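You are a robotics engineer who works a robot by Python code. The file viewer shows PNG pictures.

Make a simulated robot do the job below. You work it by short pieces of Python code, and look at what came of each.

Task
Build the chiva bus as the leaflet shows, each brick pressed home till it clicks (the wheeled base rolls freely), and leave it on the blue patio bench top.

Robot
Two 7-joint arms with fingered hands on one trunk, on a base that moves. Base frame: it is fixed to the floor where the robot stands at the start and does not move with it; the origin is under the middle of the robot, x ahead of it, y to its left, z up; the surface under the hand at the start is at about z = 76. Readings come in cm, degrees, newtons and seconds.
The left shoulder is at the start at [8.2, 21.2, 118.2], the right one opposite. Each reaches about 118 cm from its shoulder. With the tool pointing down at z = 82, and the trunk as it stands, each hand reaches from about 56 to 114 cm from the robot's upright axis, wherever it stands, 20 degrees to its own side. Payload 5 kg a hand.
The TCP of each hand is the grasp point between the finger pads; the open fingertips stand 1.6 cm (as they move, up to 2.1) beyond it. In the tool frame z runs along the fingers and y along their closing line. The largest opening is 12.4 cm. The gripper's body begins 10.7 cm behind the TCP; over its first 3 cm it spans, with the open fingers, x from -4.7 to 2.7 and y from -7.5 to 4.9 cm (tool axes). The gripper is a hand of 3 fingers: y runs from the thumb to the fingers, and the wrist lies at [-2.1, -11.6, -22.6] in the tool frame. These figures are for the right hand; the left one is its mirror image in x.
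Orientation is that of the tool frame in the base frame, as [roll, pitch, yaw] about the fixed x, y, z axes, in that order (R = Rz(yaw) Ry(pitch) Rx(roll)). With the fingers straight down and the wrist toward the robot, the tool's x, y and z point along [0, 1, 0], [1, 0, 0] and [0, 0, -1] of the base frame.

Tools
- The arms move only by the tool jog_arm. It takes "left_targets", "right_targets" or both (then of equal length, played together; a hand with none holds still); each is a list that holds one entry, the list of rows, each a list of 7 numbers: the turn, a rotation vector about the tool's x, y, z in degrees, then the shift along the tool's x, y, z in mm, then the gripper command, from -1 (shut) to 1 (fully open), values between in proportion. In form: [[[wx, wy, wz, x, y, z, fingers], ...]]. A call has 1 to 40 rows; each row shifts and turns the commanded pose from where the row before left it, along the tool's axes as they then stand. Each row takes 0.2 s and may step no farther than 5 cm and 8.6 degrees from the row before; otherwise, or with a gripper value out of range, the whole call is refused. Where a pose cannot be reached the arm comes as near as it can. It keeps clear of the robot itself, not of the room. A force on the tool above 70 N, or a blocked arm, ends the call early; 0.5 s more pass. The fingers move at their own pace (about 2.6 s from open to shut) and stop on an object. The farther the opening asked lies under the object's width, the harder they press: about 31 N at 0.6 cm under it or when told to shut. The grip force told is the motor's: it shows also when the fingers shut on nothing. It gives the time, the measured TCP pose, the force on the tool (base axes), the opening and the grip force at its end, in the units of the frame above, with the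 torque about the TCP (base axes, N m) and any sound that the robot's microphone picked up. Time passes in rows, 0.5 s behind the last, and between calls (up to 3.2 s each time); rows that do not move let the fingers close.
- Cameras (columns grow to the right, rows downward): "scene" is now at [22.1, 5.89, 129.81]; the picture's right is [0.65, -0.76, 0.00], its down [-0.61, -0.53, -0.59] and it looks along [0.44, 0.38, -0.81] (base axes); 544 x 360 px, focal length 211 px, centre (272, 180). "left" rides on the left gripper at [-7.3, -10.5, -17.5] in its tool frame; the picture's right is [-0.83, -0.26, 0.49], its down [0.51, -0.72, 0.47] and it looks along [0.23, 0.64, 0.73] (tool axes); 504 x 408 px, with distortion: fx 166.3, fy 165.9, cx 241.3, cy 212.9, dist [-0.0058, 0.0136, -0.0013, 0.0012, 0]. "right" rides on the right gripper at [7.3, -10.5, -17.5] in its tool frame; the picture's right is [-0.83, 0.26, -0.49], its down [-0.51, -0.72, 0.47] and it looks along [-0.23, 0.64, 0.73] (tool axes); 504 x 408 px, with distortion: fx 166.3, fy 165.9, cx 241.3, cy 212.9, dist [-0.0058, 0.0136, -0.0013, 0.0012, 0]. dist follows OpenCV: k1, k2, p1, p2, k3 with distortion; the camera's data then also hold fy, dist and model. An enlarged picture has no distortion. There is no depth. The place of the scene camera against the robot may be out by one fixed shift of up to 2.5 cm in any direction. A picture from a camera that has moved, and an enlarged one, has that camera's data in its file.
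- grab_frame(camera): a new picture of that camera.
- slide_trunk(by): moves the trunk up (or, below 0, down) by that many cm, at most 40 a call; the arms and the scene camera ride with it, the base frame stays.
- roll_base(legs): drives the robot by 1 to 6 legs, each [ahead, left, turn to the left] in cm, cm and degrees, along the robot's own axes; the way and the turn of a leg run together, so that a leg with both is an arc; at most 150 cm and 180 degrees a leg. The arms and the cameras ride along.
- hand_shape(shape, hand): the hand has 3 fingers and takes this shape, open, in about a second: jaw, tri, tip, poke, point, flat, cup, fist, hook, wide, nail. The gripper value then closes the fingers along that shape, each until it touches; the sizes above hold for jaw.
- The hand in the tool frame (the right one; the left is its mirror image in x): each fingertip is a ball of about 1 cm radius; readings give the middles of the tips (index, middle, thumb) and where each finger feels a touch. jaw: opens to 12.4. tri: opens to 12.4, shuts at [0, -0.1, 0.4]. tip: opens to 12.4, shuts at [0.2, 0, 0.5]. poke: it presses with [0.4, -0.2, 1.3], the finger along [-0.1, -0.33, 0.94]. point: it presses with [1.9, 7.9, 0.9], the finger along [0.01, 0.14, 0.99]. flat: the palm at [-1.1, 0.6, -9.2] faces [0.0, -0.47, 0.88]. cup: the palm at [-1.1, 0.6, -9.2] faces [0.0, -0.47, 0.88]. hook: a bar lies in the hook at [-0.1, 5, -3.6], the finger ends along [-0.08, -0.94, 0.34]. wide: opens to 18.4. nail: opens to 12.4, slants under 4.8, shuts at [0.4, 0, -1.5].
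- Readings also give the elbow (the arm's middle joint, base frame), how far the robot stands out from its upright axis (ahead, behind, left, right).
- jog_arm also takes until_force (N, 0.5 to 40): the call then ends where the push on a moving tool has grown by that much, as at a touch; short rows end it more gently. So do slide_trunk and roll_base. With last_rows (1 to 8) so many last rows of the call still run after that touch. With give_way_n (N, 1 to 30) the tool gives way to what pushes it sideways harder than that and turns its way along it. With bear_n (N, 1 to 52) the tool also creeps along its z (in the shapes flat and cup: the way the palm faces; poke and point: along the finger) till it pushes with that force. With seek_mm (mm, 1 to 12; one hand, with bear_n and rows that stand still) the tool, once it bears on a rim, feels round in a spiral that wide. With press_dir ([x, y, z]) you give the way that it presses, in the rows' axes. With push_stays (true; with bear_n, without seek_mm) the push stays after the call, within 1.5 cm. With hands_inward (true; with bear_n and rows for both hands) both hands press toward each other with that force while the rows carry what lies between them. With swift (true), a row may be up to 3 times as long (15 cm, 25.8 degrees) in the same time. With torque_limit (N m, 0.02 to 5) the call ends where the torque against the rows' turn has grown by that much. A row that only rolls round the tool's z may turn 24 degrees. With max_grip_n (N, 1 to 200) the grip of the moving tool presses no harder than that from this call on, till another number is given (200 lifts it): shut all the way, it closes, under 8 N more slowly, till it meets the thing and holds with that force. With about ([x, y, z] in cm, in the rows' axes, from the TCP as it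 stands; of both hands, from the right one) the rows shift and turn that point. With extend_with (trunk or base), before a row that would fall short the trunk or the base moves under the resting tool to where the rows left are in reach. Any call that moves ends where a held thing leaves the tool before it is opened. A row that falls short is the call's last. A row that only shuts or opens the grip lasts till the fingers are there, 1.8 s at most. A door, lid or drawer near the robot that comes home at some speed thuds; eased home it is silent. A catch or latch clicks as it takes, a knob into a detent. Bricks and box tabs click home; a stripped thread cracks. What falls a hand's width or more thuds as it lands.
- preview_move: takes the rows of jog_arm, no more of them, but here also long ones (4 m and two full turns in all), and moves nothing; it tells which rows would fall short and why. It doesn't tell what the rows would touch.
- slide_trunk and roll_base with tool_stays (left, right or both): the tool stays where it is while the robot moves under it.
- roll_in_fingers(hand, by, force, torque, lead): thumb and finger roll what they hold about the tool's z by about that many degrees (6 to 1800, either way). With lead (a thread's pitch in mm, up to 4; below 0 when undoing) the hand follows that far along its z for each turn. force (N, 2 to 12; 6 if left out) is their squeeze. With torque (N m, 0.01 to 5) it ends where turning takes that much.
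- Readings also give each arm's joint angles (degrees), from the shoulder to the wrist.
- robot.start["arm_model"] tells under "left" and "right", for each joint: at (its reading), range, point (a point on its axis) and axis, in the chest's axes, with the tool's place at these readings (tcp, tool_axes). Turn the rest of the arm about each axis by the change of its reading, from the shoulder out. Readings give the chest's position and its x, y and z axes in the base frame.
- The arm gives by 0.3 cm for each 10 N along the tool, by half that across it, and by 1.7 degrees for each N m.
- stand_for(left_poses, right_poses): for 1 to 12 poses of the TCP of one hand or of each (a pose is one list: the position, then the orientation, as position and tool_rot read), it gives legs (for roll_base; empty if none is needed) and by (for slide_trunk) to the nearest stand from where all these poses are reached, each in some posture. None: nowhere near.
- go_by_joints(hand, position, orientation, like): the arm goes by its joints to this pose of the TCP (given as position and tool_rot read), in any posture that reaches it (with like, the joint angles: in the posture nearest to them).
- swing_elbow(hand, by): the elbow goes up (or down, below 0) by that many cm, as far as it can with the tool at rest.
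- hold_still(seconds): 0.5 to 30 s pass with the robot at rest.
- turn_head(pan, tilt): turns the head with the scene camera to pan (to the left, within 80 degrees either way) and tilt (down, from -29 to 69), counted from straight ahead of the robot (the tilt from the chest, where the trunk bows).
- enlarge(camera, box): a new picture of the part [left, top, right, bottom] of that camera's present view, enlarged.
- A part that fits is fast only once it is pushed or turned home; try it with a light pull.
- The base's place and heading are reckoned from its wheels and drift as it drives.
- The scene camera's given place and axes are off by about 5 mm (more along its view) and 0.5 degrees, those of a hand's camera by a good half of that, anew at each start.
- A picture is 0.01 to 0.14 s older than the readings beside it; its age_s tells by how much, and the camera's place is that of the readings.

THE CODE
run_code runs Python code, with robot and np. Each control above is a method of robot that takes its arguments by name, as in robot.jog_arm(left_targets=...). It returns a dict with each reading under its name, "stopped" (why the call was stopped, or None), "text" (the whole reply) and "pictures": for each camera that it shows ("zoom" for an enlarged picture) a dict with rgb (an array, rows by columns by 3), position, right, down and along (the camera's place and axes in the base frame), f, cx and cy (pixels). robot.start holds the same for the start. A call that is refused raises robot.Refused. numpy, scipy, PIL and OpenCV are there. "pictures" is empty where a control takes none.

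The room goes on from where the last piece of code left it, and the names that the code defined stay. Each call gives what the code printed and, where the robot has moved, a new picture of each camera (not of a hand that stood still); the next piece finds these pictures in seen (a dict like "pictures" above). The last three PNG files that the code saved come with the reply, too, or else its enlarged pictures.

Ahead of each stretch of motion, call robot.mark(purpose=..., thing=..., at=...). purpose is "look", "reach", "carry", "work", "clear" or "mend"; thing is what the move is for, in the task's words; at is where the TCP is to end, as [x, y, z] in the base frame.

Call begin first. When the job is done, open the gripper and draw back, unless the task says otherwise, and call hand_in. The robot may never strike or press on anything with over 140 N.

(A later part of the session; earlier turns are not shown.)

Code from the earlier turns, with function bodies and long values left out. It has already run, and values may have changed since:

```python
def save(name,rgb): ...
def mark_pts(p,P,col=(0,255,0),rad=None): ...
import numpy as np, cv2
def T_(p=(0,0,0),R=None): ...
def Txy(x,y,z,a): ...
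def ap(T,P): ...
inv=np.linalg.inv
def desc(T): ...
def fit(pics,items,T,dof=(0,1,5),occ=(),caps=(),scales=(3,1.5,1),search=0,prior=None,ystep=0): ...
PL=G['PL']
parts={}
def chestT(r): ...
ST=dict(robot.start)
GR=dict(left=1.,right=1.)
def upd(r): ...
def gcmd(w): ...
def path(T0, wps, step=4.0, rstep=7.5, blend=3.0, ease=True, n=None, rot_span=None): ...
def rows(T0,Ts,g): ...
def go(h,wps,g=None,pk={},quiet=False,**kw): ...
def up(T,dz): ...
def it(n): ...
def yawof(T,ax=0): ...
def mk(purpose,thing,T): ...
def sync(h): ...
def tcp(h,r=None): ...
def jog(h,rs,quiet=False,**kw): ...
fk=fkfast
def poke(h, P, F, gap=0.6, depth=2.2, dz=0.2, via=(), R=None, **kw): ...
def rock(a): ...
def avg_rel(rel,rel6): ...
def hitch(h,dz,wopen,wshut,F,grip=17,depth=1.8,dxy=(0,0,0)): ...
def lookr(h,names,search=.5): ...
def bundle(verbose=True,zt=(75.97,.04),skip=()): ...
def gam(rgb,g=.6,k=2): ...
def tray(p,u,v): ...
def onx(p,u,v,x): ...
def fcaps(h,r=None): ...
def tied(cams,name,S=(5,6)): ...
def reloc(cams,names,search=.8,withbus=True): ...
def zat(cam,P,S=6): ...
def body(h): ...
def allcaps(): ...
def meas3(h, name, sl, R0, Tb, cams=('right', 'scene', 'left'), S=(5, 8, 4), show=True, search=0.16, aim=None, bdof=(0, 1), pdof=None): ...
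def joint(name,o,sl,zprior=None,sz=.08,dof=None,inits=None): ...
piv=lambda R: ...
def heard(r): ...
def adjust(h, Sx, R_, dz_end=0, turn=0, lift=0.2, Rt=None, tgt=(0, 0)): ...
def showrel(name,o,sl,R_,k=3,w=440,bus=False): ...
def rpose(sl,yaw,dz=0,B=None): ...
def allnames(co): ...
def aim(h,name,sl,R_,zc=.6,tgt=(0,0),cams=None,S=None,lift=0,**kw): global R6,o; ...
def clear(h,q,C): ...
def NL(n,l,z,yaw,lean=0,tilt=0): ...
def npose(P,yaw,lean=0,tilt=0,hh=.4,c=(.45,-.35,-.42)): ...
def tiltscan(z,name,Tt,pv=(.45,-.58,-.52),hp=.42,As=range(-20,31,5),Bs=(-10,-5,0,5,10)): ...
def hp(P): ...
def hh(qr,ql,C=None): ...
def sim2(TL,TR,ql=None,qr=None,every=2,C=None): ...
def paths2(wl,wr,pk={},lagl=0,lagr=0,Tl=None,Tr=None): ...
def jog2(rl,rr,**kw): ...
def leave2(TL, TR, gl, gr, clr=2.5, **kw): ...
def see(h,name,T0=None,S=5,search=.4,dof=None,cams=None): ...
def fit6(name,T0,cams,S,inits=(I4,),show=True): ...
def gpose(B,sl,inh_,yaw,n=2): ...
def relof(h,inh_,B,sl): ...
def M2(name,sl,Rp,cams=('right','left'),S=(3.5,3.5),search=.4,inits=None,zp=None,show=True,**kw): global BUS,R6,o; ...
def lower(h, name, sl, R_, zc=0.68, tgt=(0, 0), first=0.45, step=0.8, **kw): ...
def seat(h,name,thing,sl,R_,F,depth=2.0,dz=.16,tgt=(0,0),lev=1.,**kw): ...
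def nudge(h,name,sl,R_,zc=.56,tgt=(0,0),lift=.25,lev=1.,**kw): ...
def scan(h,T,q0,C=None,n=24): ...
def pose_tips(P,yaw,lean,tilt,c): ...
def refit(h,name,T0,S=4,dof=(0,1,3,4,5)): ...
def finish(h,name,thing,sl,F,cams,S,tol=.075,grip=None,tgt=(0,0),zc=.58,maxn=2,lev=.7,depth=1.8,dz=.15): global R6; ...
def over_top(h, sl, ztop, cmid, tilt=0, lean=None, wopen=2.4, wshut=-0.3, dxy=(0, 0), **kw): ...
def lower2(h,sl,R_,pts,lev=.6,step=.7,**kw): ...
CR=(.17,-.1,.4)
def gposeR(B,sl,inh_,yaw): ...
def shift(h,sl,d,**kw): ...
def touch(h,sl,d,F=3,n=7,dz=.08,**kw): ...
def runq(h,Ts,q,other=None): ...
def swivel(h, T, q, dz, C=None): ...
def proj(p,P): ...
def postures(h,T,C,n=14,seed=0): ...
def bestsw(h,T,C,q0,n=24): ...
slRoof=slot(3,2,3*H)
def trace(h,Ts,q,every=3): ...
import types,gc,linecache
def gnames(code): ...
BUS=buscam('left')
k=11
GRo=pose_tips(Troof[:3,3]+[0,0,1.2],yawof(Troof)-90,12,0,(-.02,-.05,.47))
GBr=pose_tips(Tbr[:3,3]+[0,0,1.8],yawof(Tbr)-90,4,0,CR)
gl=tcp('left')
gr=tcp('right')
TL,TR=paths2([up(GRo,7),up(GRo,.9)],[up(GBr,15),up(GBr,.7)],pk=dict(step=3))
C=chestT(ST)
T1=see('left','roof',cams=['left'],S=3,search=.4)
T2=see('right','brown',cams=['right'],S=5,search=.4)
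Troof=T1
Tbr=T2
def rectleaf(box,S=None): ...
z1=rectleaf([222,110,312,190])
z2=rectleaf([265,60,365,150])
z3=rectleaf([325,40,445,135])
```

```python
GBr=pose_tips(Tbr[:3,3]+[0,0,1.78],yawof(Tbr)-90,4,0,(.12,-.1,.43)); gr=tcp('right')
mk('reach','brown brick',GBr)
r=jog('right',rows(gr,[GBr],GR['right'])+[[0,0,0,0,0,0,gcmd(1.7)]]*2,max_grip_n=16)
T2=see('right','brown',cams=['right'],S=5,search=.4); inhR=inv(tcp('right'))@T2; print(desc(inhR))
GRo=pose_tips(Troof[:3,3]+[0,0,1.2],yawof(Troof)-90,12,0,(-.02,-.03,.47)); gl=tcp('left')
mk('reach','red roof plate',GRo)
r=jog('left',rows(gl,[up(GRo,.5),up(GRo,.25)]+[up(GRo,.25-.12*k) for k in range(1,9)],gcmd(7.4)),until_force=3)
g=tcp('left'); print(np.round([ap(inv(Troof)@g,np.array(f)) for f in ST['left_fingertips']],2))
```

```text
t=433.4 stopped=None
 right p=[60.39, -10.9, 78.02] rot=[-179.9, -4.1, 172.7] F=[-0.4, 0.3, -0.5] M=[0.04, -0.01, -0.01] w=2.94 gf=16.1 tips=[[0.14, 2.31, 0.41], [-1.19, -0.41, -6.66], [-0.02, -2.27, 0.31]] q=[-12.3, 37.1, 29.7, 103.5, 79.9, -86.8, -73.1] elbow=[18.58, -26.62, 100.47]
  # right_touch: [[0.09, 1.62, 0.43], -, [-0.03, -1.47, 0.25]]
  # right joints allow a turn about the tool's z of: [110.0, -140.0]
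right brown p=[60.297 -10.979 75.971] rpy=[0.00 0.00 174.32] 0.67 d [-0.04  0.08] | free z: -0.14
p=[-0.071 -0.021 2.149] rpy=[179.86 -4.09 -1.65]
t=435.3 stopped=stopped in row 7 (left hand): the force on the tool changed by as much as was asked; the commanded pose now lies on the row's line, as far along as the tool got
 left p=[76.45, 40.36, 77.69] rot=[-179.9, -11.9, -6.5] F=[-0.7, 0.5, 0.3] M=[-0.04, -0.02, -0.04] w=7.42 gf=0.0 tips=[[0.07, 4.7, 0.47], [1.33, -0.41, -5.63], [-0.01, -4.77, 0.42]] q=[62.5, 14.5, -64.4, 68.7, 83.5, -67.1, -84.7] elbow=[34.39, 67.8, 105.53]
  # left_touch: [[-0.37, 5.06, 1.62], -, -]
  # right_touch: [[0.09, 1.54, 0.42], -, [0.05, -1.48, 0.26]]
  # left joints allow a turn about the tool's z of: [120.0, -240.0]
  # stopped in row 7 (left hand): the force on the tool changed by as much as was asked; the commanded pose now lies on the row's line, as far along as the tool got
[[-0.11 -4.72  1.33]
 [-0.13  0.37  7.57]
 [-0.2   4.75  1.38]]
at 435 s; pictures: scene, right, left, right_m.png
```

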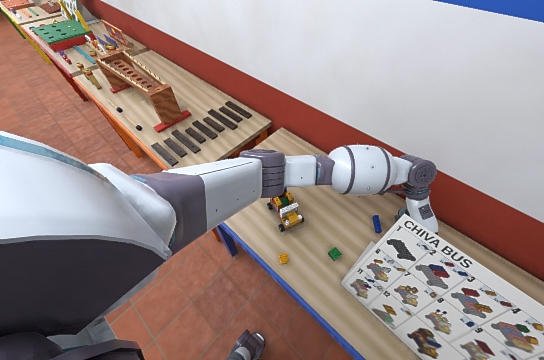

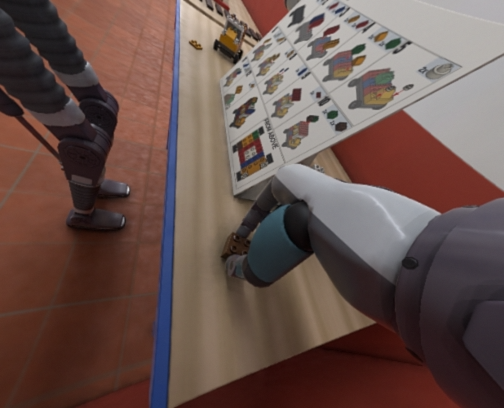

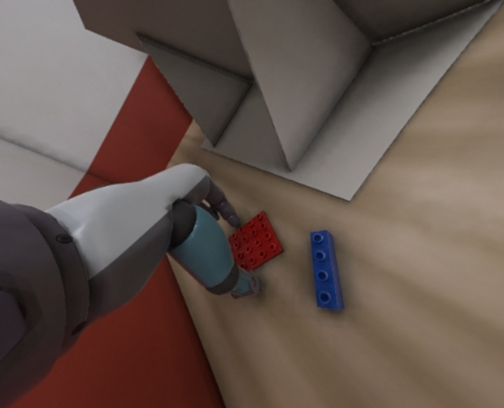

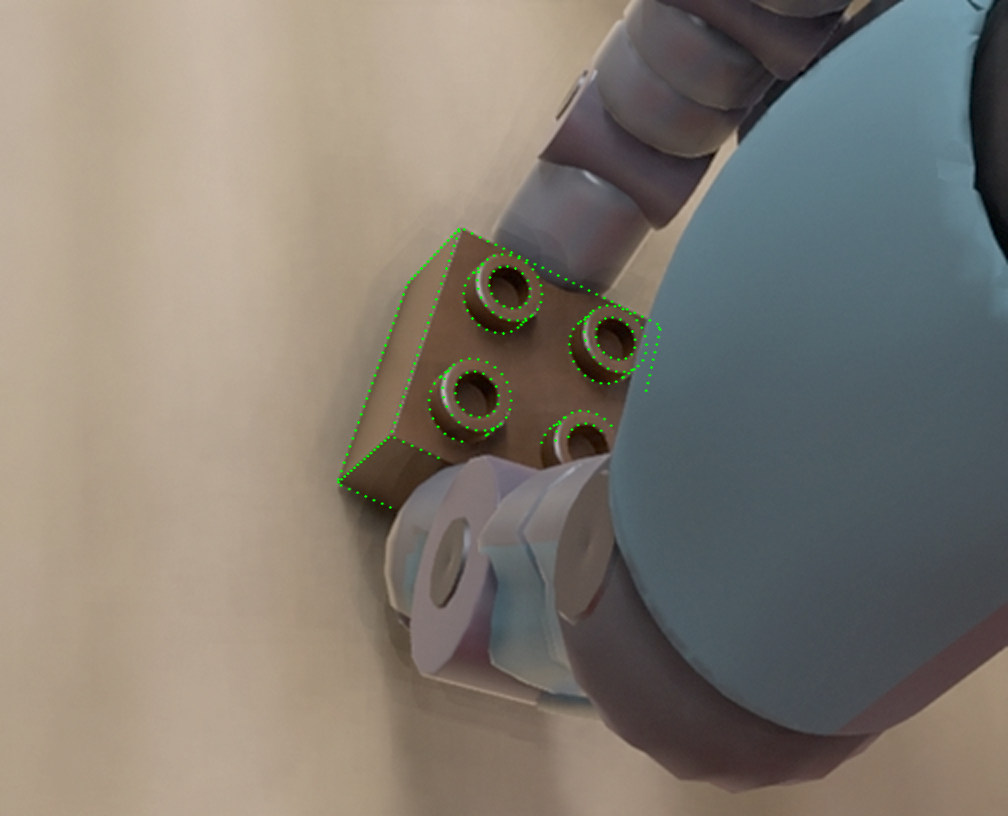

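```python
r=jog('left',[[0,0,0,0,0,0,gcmd(7.4)]]*2+[[0,0,0,0,0,0,gcmd(5.3)]]*3,max_grip_n=6,bear_n=3)
g=tcp('left'); print('tips',np.round([ap(inv(Troof)@g,np.array(f)) for f in ST['left_fingertips']],2))
print('touch',[np.round(ap(inv(Troof)@g,np.array(f)),2) for f in ST['left_touch'] if f is not None])
T1=see('left','roof',cams=['left'],S=3,search=.4)
```

```text
t=436.8 stopped=None
 left p=[76.61, 40.41, 77.68] rot=[-179.9, -11.9, -6.5] F=[-1.6, -0.5, 3.1] M=[-0.05, 0.0, 0.02] w=5.58 gf=4.6 tips=[[0.02, 3.62, 0.51], [1.34, -0.46, -6.34], [-0.03, -3.75, 0.31]] q=[62.6, 14.4, -64.4, 68.6, 83.4, -67.1, -84.7] elbow=[34.14, 67.75, 105.36]
  # left_touch: [[-0.18, 3.3, 1.09], -, [-0.06, -3.17, 1.08]]
  # right_touch: [[0.17, 1.54, 0.38], -, [0.12, -1.54, 0.31]]
  # left joints allow a turn about the tool's z of: [120.0, -240.0]
tips [[ 0.1  -3.77  1.25]
 [-0.04  0.29  8.24]
 [-0.01  3.6   1.46]]
touch [array([ 0.03, -3.45,  0.65]), array([0.12, 3.02, 0.7 ])]
left roof p=[76.712 40.349 75.971] rpy=[0.00 0.00 -6.75] 0.69 d [ 0.1  -0.13] | free z: 0.05
at 437 s; pictures: scene, left, left_m.png
```

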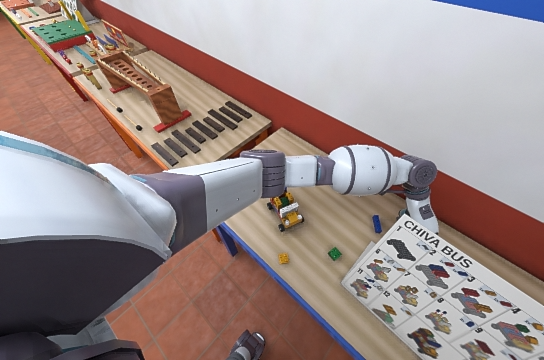

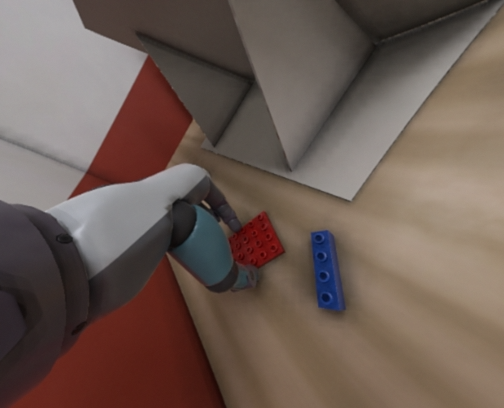

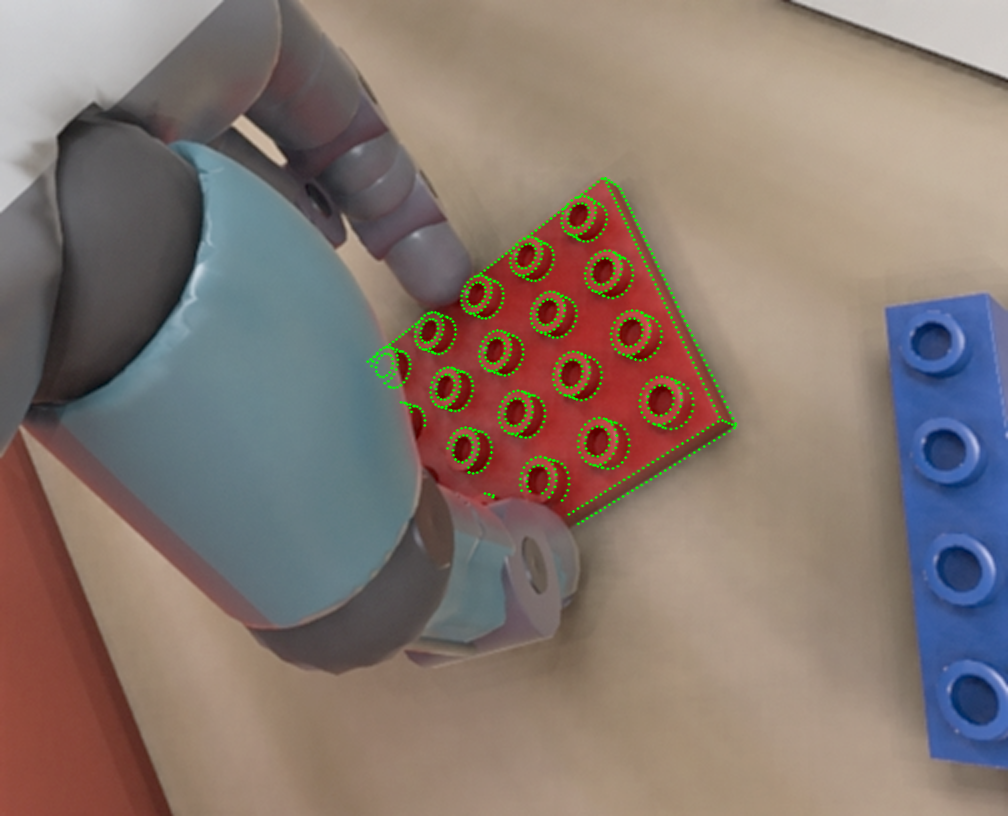

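```python
Troof=T1; parts['roof'][1]=T1; inhL=inv(tcp('left'))@T1; gl=tcp('left')
mk('carry','red roof plate',up(gl,1))
r=jog('left',rows(gl,[up(gl,.25),up(gl,.55),up(gl,.9)],GR['left']))
z=zat('left',Troof[:3,3]+[0,0,.5],3); cp=allcaps(); cpp=[k for k in cp if np.linalg.norm(np.array(k[0])-z['position'])>3]
for T0 in(Troof,tcp('left')@inhL):
    T,s=fit([z],it('roof'),T0,caps=cpp,dof=(0,1,2,3,4,5),scales=(2,1.3,1)); print(desc(T),round(s,2))
ks=[k for k in linecache.cache if k.startswith('code') and any('nail' in x.lower() for x in linecache.cache[k][2])]; print(ks)
```

```text
t=438.3 stopped=stopped in row 3 (left hand): the held thing left the tool; the commanded pose is now the measured one
 left p=[76.39, 40.26, 78.17] rot=[-179.9, -11.9, -6.5] F=[1.1, 0.0, 0.2] M=[0.03, -0.03, 0.04] w=5.27 gf=0.1 tips=[[0.08, 3.64, 0.48], [1.23, -0.42, -5.66], [0.01, -3.66, 0.33]] q=[62.7, 14.7, -64.2, 69.4, 83.3, -67.4, -84.0] elbow=[34.09, 67.71, 105.46]
  # right_touch: [[0.19, 1.58, 0.37], -, [0.09, -1.49, 0.29]]
  # left joints allow a turn about the tool's z of: [120.0, -230.0]
  # stopped in row 3 (left hand): the held thing left the tool; the commanded pose is now the measured one
p=[76.516 40.452 75.991] rpy=[0.19 -0.18 -6.79] 0.7
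p=[76.509 40.464 76.006] rpy=[0.26 -0.12 -6.78] 0.7
['code99', 'code107', 'code116', 'code127', 'code135', 'code139', 'code240']
at 438 s; pictures: scene, left, 1508_zoom.png
```

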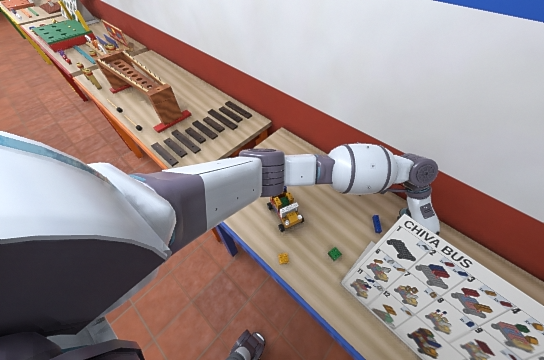

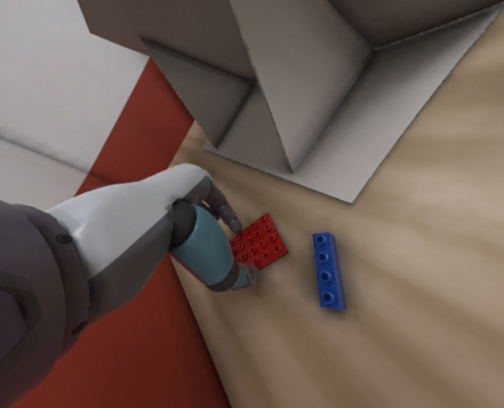

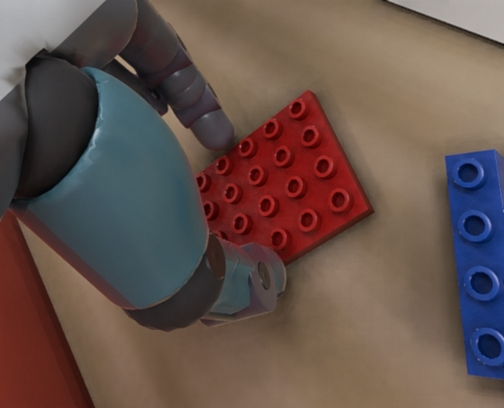

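```python
C=chestT(ST); ql=np.array(ST['left_joint angles']); gl=tcp('left')
Troof=see('left','roof',cams=['left'],S=3,search=.3); parts['roof'][1]=Troof
CN=(-.45,-.35,-.42)
yd=yawof(Troof)-45
for ln in(0,-5):
    GNl=pose_tips(Troof[:3,3]+[0,0,PL],yd,ln,-5,CN); TL=path(gl,[up(gl,3),up(GNl,3),GNl]); q,e,w=runq('left',TL,ql); print(ln,np.round(q),e,w[0])
    ih=inv(GNl)@Troof
    for yw in(44,-136):
        Gp=gpose(BUS,slRoof,ih,yw); T2=path(GNl,[up(GNl,8),up(Gp,5),Gp]); q2,e,w=runq('left',T2,q); print('   ',round(yawof(Gp,1)),np.round(q2),e,w[0],np.round(ap(C,fk('left',q2)[1])[3]))
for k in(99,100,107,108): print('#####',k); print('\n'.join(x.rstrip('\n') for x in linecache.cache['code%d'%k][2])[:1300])
```

```text
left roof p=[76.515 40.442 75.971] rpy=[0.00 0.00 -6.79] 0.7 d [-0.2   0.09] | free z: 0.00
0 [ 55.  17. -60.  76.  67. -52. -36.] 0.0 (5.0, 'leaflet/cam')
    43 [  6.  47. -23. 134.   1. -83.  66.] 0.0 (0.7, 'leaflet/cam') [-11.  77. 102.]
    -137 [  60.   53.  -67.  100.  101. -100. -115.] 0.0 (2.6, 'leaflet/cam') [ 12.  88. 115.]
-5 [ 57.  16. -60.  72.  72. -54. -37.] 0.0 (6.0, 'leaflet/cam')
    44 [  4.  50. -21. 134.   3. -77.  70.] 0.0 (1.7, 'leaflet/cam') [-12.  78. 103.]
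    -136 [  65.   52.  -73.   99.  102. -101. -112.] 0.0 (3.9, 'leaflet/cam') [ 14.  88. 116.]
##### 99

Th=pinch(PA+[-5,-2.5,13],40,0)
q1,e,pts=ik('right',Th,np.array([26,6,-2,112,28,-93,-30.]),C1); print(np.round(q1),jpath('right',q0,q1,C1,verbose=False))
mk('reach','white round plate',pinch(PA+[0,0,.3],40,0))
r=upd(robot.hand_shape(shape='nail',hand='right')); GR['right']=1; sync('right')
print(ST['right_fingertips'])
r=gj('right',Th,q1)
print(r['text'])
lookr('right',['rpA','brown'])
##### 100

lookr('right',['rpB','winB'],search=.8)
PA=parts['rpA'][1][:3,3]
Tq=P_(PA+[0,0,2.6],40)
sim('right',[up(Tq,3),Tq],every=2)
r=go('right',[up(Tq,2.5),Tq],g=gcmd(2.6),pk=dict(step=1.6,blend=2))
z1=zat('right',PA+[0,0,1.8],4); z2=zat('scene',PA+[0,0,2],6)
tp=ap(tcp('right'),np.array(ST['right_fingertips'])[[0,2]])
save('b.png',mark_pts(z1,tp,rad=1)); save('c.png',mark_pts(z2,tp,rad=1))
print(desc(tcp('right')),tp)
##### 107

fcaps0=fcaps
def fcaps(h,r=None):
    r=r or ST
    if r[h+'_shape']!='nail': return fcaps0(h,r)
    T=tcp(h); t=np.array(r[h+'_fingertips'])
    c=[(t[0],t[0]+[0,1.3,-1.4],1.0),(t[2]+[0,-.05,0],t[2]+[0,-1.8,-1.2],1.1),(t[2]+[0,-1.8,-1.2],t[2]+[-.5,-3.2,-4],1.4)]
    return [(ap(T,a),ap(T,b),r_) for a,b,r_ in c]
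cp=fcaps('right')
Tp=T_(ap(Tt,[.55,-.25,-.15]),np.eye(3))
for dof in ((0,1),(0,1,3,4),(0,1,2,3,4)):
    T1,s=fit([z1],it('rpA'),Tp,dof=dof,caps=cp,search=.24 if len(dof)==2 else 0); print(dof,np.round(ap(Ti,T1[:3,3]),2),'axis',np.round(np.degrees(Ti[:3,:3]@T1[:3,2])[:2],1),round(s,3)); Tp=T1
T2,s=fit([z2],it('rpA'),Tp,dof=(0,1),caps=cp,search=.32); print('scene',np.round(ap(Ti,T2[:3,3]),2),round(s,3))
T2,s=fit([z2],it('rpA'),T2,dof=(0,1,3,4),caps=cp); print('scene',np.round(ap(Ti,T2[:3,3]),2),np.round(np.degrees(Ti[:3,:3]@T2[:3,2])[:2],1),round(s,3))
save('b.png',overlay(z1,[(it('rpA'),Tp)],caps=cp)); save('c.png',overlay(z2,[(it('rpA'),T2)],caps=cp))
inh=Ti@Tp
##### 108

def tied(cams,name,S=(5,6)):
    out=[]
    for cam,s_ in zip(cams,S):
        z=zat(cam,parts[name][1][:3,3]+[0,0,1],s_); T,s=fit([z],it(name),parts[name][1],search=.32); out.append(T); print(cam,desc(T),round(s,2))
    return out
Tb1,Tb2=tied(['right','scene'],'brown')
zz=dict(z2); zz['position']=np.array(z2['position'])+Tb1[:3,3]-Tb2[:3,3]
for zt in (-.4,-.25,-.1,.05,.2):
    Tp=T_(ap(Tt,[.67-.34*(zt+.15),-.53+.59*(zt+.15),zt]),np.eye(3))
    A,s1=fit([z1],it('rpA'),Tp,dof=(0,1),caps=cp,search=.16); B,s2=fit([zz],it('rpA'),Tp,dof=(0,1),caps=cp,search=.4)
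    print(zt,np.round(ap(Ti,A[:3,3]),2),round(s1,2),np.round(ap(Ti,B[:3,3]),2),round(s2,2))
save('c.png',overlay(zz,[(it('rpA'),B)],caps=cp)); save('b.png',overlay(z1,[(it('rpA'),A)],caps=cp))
at 438 s; pictures: left_m.png
```

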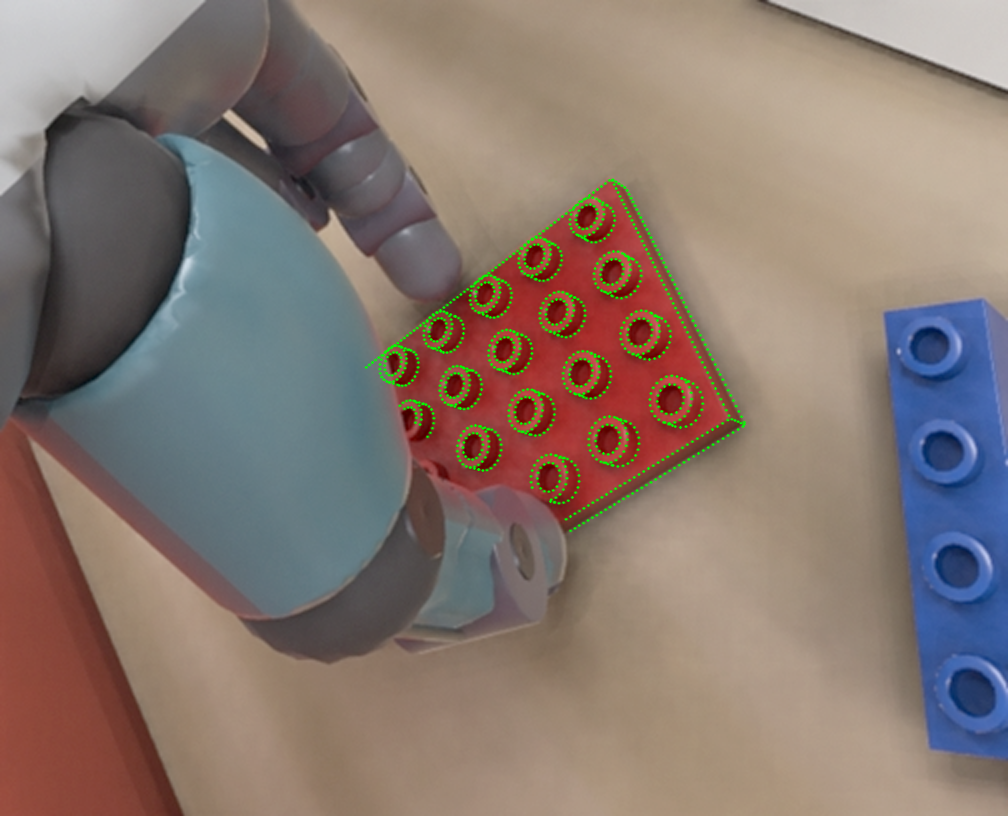

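```python
GNl=pose_tips(Troof[:3,3]+[0,0,PL],yd,-3,-5,CN); gl=tcp('left')
gmid=pose_tips(Troof[:3,3]+[0,0,4.6],yd-20,4,-2,CN)
mk('mend','red roof plate',GNl)
r=go('left',[up(gl,1.5),gmid],g=gcmd(7),pk=dict(step=1.5,blend=1))
r=upd(robot.hand_shape(shape='nail',hand='left')); GR['left']=1; sync('left')
gl=tcp('left'); TL=path(gl,[up(GNl,3),up(GNl,1.5)],n=10)
r=jog('left',rows(gl,TL,gcmd(3.9)))
z=zat('left',Troof[:3,3]+[0,0,1.5],4.5); tp=ap(tcp('left'),np.array(ST['left_fingertips'])[[0,2]])
save('b.png',mark_pts(z,tp,rad=1)); print(clear('left',ST['left_joint angles'],chestT(ST)))
```

```text
t=440.0 stopped=None
 left p=[77.04, 40.16, 80.1] rot=[177.9, -4.1, 18.4] F=[-0.1, -0.3, -0.4] M=[0.01, 0.0, 0.01] w=6.74 gf=0.1 tips=[[-0.07, 4.54, 0.49], [1.23, -0.42, -5.66], [-0.01, -4.67, 0.27]] q=[61.1, 16.2, -61.8, 74.1, 76.1, -61.5, -55.1] elbow=[32.69, 68.65, 104.74]
  # right_touch: [[0.16, 1.51, 0.36], -, [0.07, -1.5, 0.31]]
  # left joints allow a turn about the tool's z of: [130.0, -190.0]
t=443.8 stopped=None
 left p=[77.12, 40.29, 77.69] rot=[175.0, 3.2, 38.0] F=[-0.4, -0.7, -0.3] M=[-0.02, 0.04, 0.0] w=3.98 gf=0.1 tips=[[-0.43, 2.98, -1.5], [1.23, -0.42, -5.66], [-0.32, -2.91, -1.7]] q=[57.0, 17.3, -60.0, 75.0, 70.3, -53.8, -35.5] elbow=[30.06, 68.75, 102.27]
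  # right_touch: [[0.21, 1.52, 0.39], -, [0.06, -1.53, 0.33]]
  # left joints allow a turn about the tool's z of: [130.0, -170.0]
(6.0, 'leaflet/cam')
at 444 s; pictures: scene, left, b.png
```

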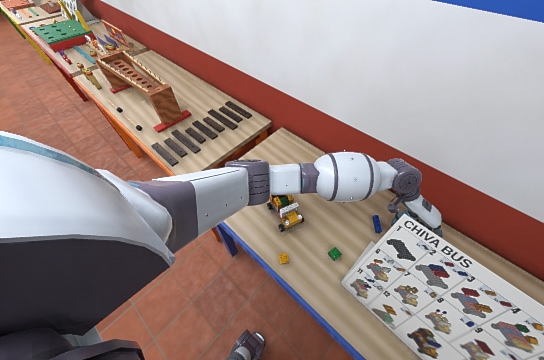

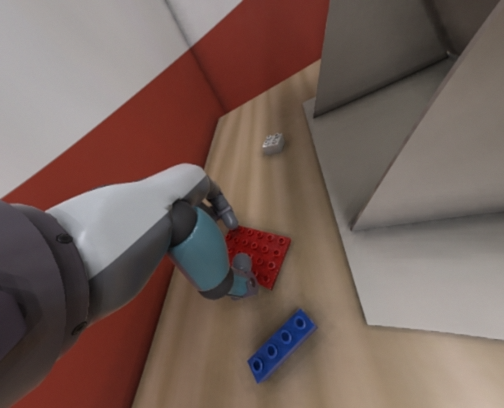

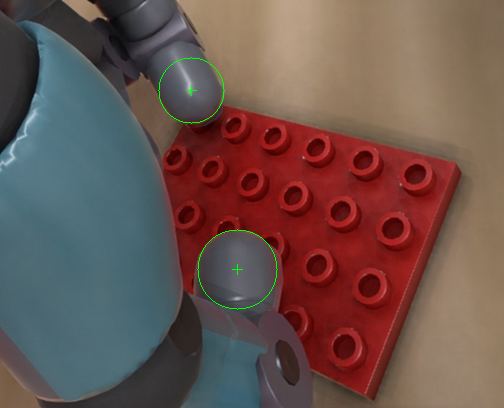

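```python
g=tcp('left'); z=zat('left',ap(g,np.array([-.4,2.4,-.8])),12); save('a.png',gam(z['rgb'],.6,2))
z=zat('left',ap(g,np.array([-.3,-2.2,-.8])),10); save('c.png',gam(z['rgb'],.6,2))
T1=see('left','roof',cams=['left'],S=3.5,search=.3)
print(np.round([ap(inv(T1)@g,np.array(f)) for f in ST['left_fingertips']],2))
```

```text
left roof p=[76.503 40.525 75.971] rpy=[0.00 0.00 -6.75] 0.67 d [-0.01  0.08] | free z: -0.03
[[ 2.49 -2.25  3.45]
 [ 1.19  1.73  7.2 ]
 [-1.58  2.    3.14]]
at 444 s; pictures: a.png, c.png, left_m.png
```

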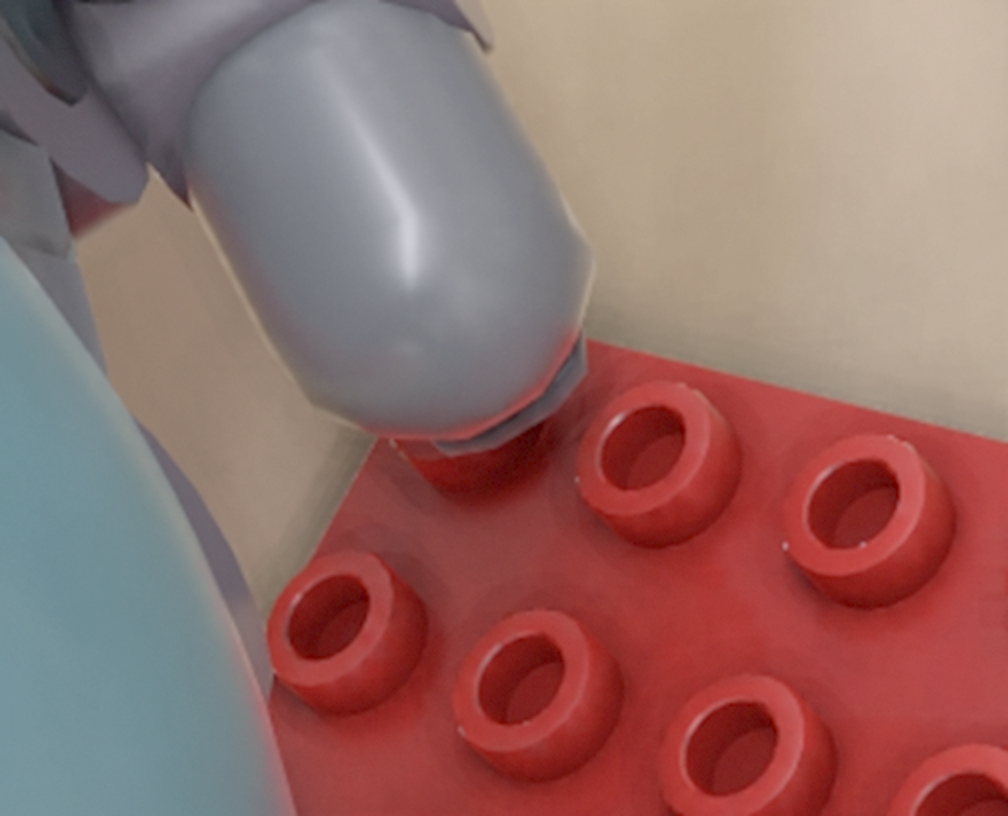

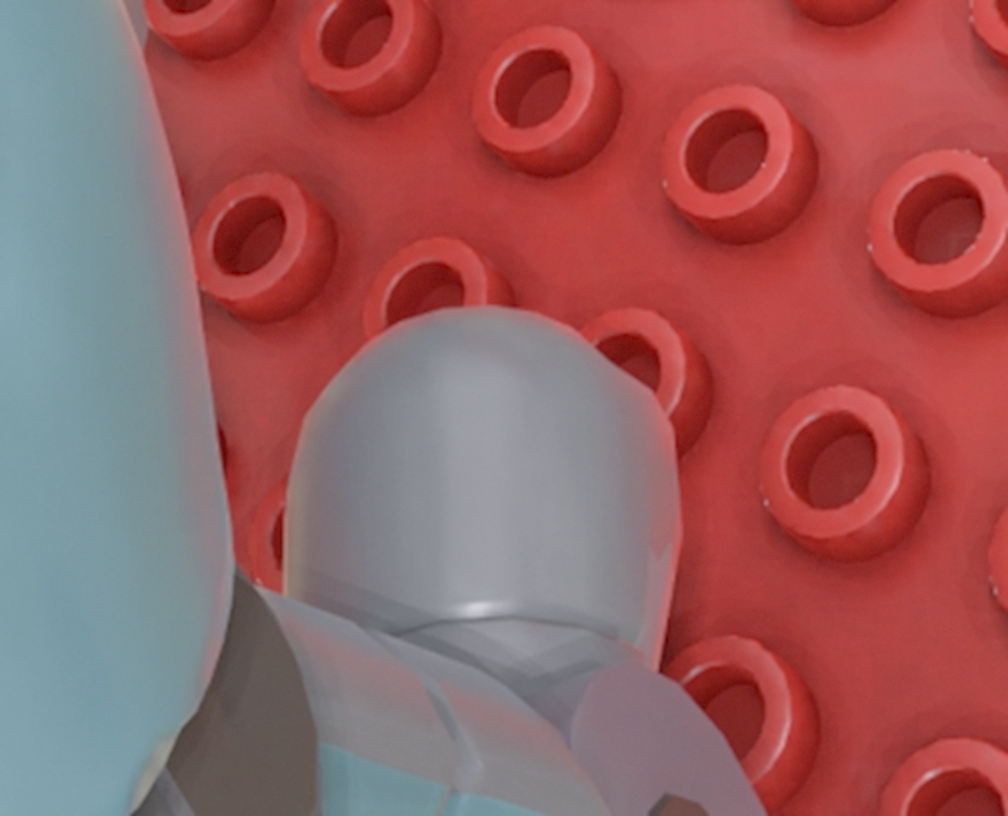

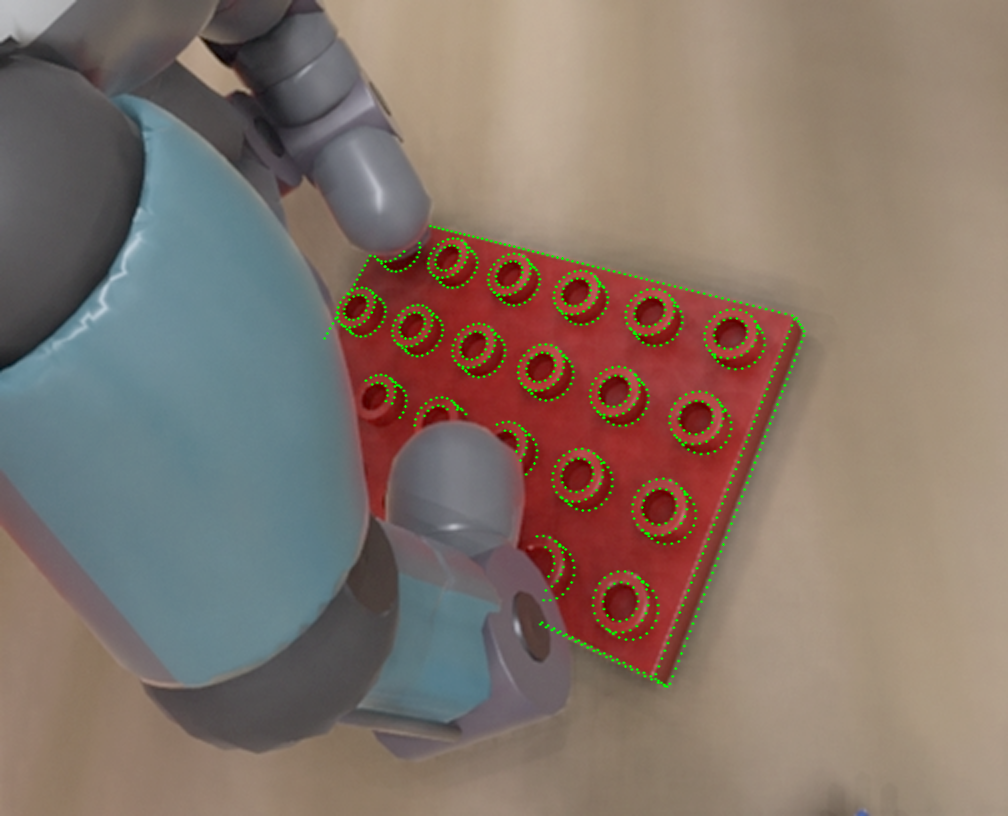

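```python
Troof=T1; parts['roof'][1]=T1; yd=yawof(Troof)-45
GNl=pose_tips(Troof[:3,3]+[0,0,PL],yd,-2,-3.5,(-.40,.10,-.44)); gl=tcp('left')
Ts=[up(GNl,1.2),up(GNl,.9),up(GNl,.7),up(GNl,.6)]+[up(GNl,.6-.1*k) for k in range(1,10)]
r=jog('left',rows(gl,Ts,gcmd(2.85)),until_force=2.5)
def rep(Tp,h='left'):
    g=tcp(h); M=Txy(0,0,0,45)@inv(Tp)@g
    print('tips',np.round([ap(M,np.array(f)) for f in np.array(ST[h+'_fingertips'])[[0,2]]],2).tolist())
    if ST[h+'_touch']: print('touch',[np.round(ap(M,np.array(f)),2).tolist() for f in ST[h+'_touch'] if f is not None])
T1=see('left','roof',cams=['left'],S=4,search=.2); rep(T1)
```

```text
t=446.2 stopped=stopped in row 9 (left hand): the force on the tool changed by as much as was asked; the commanded pose now lies on the row's line, as far along as the tool got
 left p=[76.7, 40.78, 76.54] rot=[176.5, 1.9, 38.4] F=[-0.4, 0.3, 1.5] M=[0.0, 0.02, 0.01] w=2.92 gf=0.0 tips=[[-0.42, 2.49, -1.51], [1.23, -0.42, -5.66], [-0.31, -2.53, -1.59]] q=[56.7, 17.6, -60.8, 75.5, 68.0, -53.5, -34.2] elbow=[29.94, 68.9, 102.64]
  # left_touch: [-, -, [-0.09, -2.73, -0.57]]
  # right_touch: [[0.03, 1.6, 0.44], -, [0.06, -1.52, 0.29]]
  # left joints allow a turn about the tool's z of: [130.0, -180.0]
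  # stopped in row 9 (left hand): the force on the tool changed by as much as was asked; the commanded pose now lies on the row's line, as far along as the tool got
left roof p=[76.417 40.410 75.971] rpy=[0.00 0.00 -6.74] 0.65 d [-0.09 -0.12] | free z: -0.04
tips [[2.31, 0.04, 2.29], [-2.7, 0.13, 2.07]]
touch [[-2.84, 0.32, 1.04]]
at 446 s; pictures: scene, left, left_m.png
```

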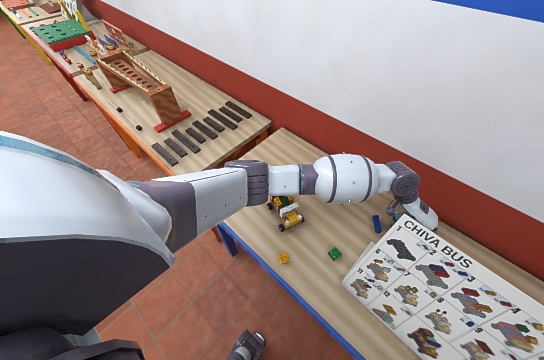

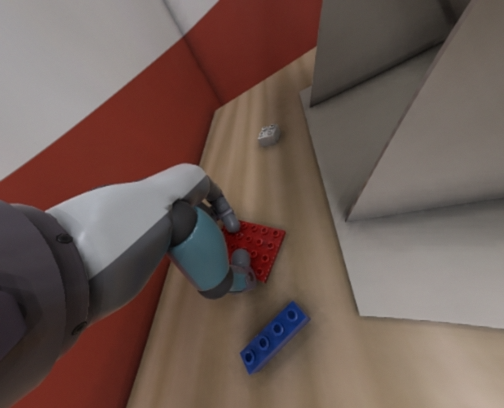

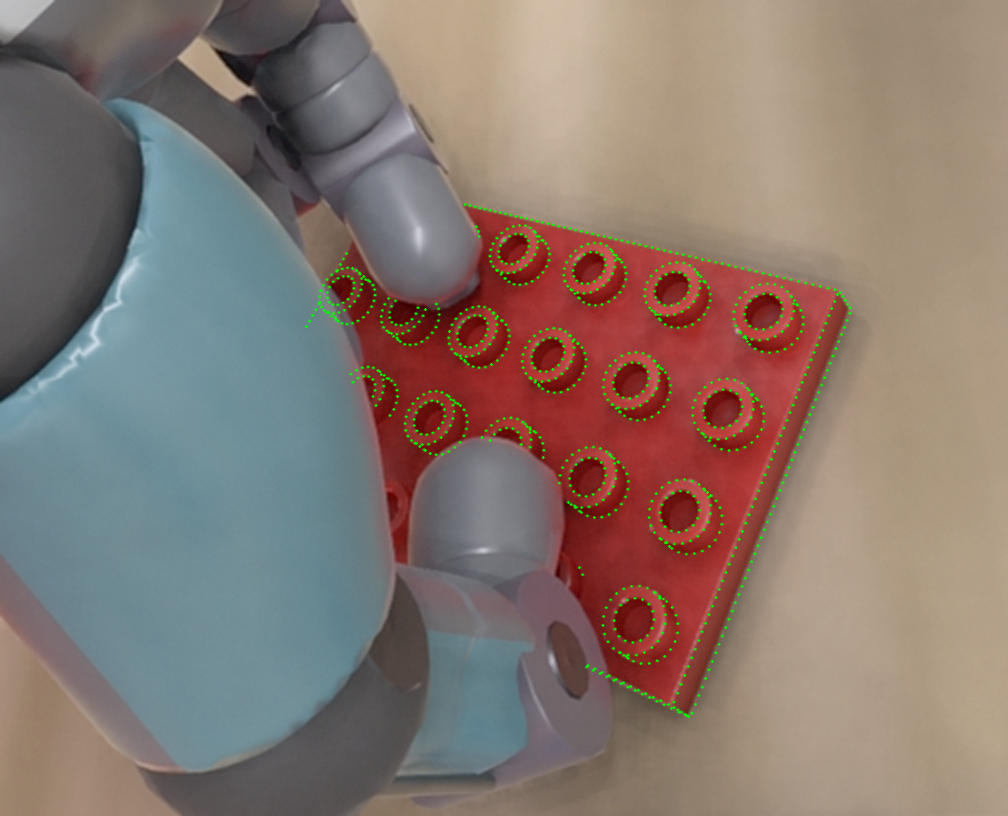

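```python
gl=tcp('left'); A=(T1@Txy(0,0,0,-45))[:3,:3]
g1=T_(A@np.array([.22,-.06,.1]))@gl
Ts=[g1,g1,up(g1,-.1)]+[up(g1,-.1-.1*k) for k in range(1,9)]
r=jog('left',rows(gl,Ts,gcmd(2.42)),until_force=3)
T1=see('left','roof',cams=['left'],S=4,search=.2); rep(T1)
```

```text
t=448.1 stopped=stopped in row 7 (left hand): the force on the tool changed by as much as was asked; the commanded pose now lies on the row's line, as far along as the tool got
 left p=[76.86, 40.75, 76.51] rot=[176.5, 1.9, 38.4] F=[0.1, -0.8, 1.7] M=[0.04, 0.01, 0.03] w=2.45 gf=0.0 tips=[[-0.57, 2.2, -1.49], [1.23, -0.42, -5.66], [-0.22, -2.3, -1.73]] q=[56.7, 17.4, -60.8, 75.3, 67.9, -53.5, -34.2] elbow=[30.02, 68.69, 102.3]
  # left_touch: [-, -, [-0.07, -1.54, -0.61]]
  # right_touch: [[0.28, 1.73, 0.53], -, [0.13, -1.52, 0.29]]
  # left joints allow a turn about the tool's z of: [130.0, -180.0]
  # stopped in row 7 (left hand): the force on the tool changed by as much as was asked; the commanded pose now lies on the row's line, as far along as the tool got
left roof p=[76.440 40.618 75.971] rpy=[0.00 0.00 -6.78] 0.63 d [-0.06  0.09] | free z: 0.00
tips [[2.16, -0.18, 2.24], [-2.34, 0.15, 2.2]]
touch [[-1.52, 0.27, 1.13]]
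at 448 s; pictures: scene, left, left_m.png
```

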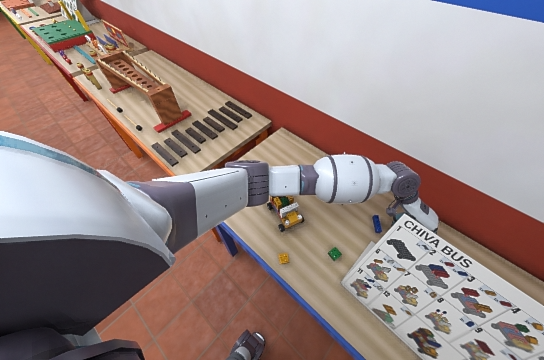

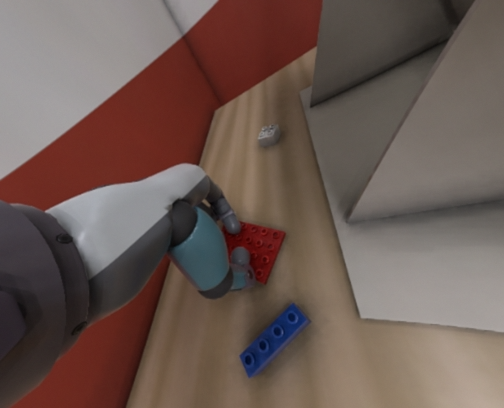

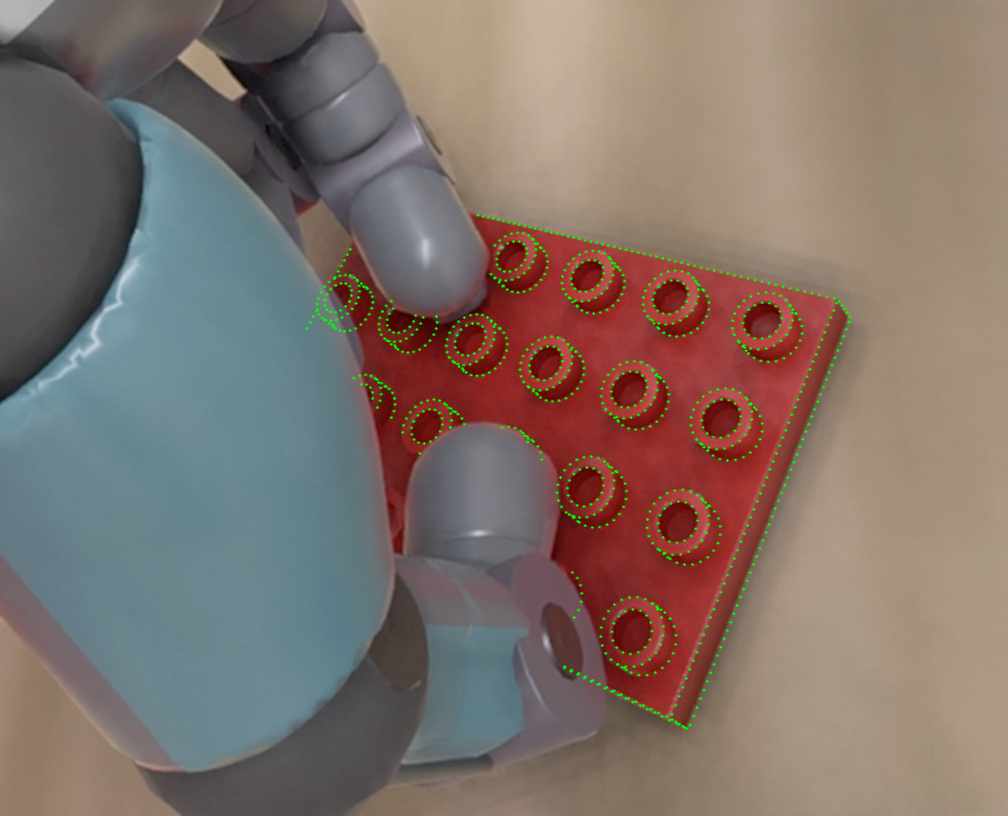

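```python
Troof=T1; gl=tcp('left'); D=(T1@Txy(0,0,0,-45))
g1=pose_tips(ap(D,np.array([-2.263-.15,0,PL+1.15])),yawof(D),-1,-1.5,(-.39,-.03,-1.6))
Ts=path(gl,[up(gl,.55),up(g1,1.0),up(g1,.6)],step=.8,blend=.3)+[up(g1,.6-.1*k) for k in range(1,10)]
g_=np.array([GR['left']]+[gcmd(3.15)]*(len(Ts)-1))
r=jog('left',rows(gl,Ts,g_),until_force=3)
T1=see('left','roof',cams=['left'],S=4,search=.2); rep(T1@T_((-1.6,1.6,0)))
```

```text
t=451.3 stopped=stopped in row 12 (left hand): the force on the tool changed by as much as was asked; the commanded pose now lies on the row's line, as far along as the tool got
 left p=[75.18, 42.52, 76.34] rot=[178.4, 0.9, 38.0] F=[-0.6, 0.4, 0.9] M=[-0.04, -0.06, -0.01] w=3.16 gf=0.0 tips=[[-0.42, 2.54, -1.48], [1.23, -0.42, -5.66], [-0.33, -2.77, -1.72]] q=[56.4, 19.6, -61.2, 77.8, 66.6, -54.6, -33.5] elbow=[28.87, 70.23, 102.78]
  # left_touch: [[-0.42, 3.16, -0.7], -, -]
  # right_touch: [[0.16, 1.71, 0.49], -, [0.07, -1.48, 0.31]]
  # left joints allow a turn about the tool's z of: [140.0, -170.0]
  # stopped in row 12 (left hand): the force on the tool changed by as much as was asked; the commanded pose now lies on the row's line, as far along as the tool got
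left roof p=[76.417 40.499 75.971] rpy=[0.00 0.00 -6.52] 0.65 d [-0.09 -0.03] | free z: -0.05
tips [[2.37, -0.02, 1.86], [-2.94, 0.11, 1.94]]
touch [[3.01, -0.04, 1.1]]
at 451 s; pictures: scene, left, left_m.png
```

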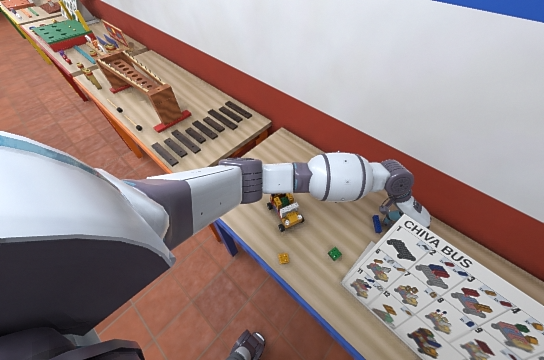

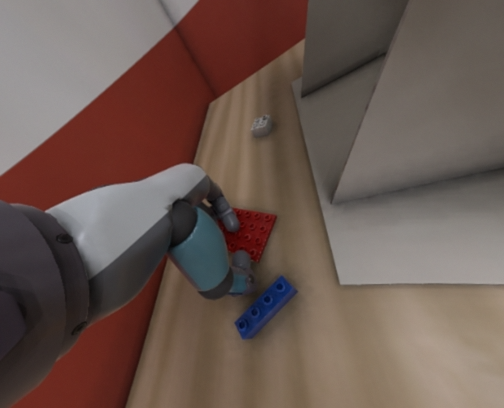

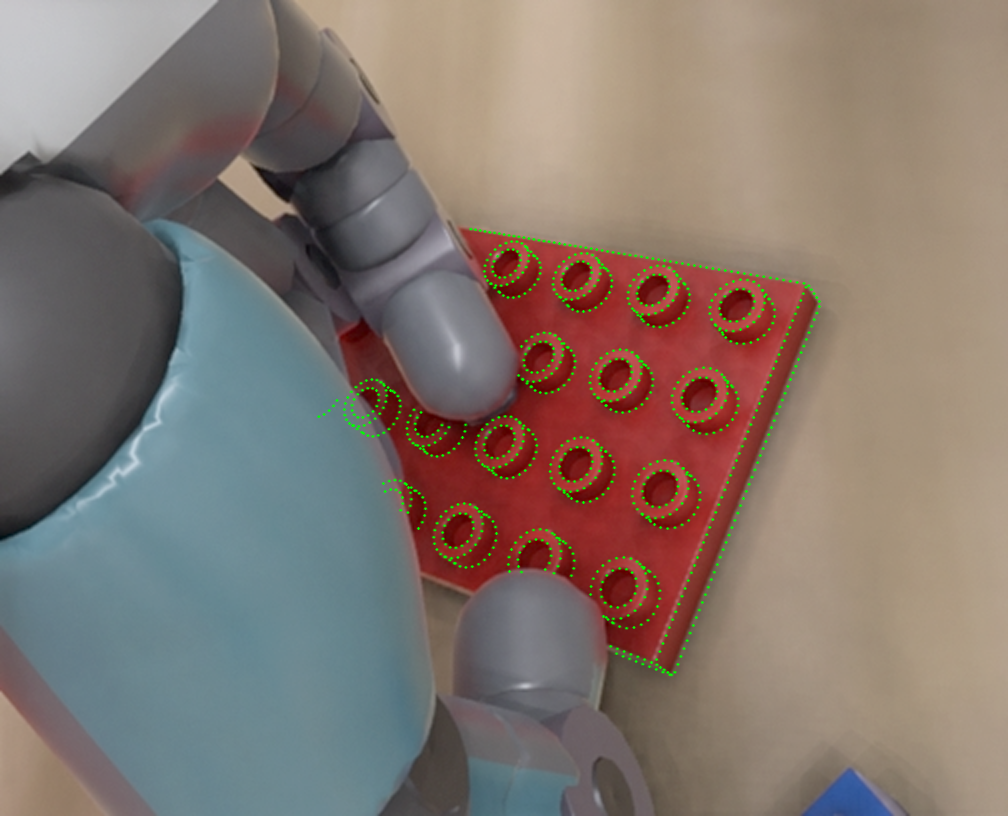

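```python
r=jog('left',[[0,0,0,0,0,0,GR['left']]]*2+[[0,0,0,0,0,0,gcmd(1.2)]]*3,max_grip_n=6,bear_n=3)
T1=see('left','roof',cams=['left'],S=4,search=.3); rep(T1@T_((-1.6,1.6,0)))
```

```text
t=453.5 stopped=None
 left p=[75.23, 42.49, 76.25] rot=[178.4, 1.0, 38.0] F=[0.1, -0.5, 4.5] M=[-0.04, 0.0, 0.0] w=2.36 gf=6.3 tips=[[-0.52, 2.12, -1.41], [1.36, -0.38, -6.89], [-0.34, -2.44, -1.58]] q=[56.4, 19.5, -61.2, 77.7, 66.6, -54.6, -33.6] elbow=[28.56, 70.1, 102.38]
  # left_touch: [[-0.29, 1.77, -0.56], -, [-0.41, -1.72, -0.62]]
  # right_touch: [[0.21, 1.7, 0.45], -, [0.09, -1.41, 0.23]]
  # left joints allow a turn about the tool's z of: [140.0, -170.0]
left roof p=[76.246 40.578 75.971] rpy=[0.00 0.00 -6.09] 0.64 d [-0.26  0.05] | free z: 0.02
tips [[2.16, -0.11, 1.85], [-2.4, 0.15, 1.89]]
touch [[1.83, 0.11, 0.98], [-1.66, 0.05, 0.95]]
at 454 s; pictures: scene, left, left_m.png
```

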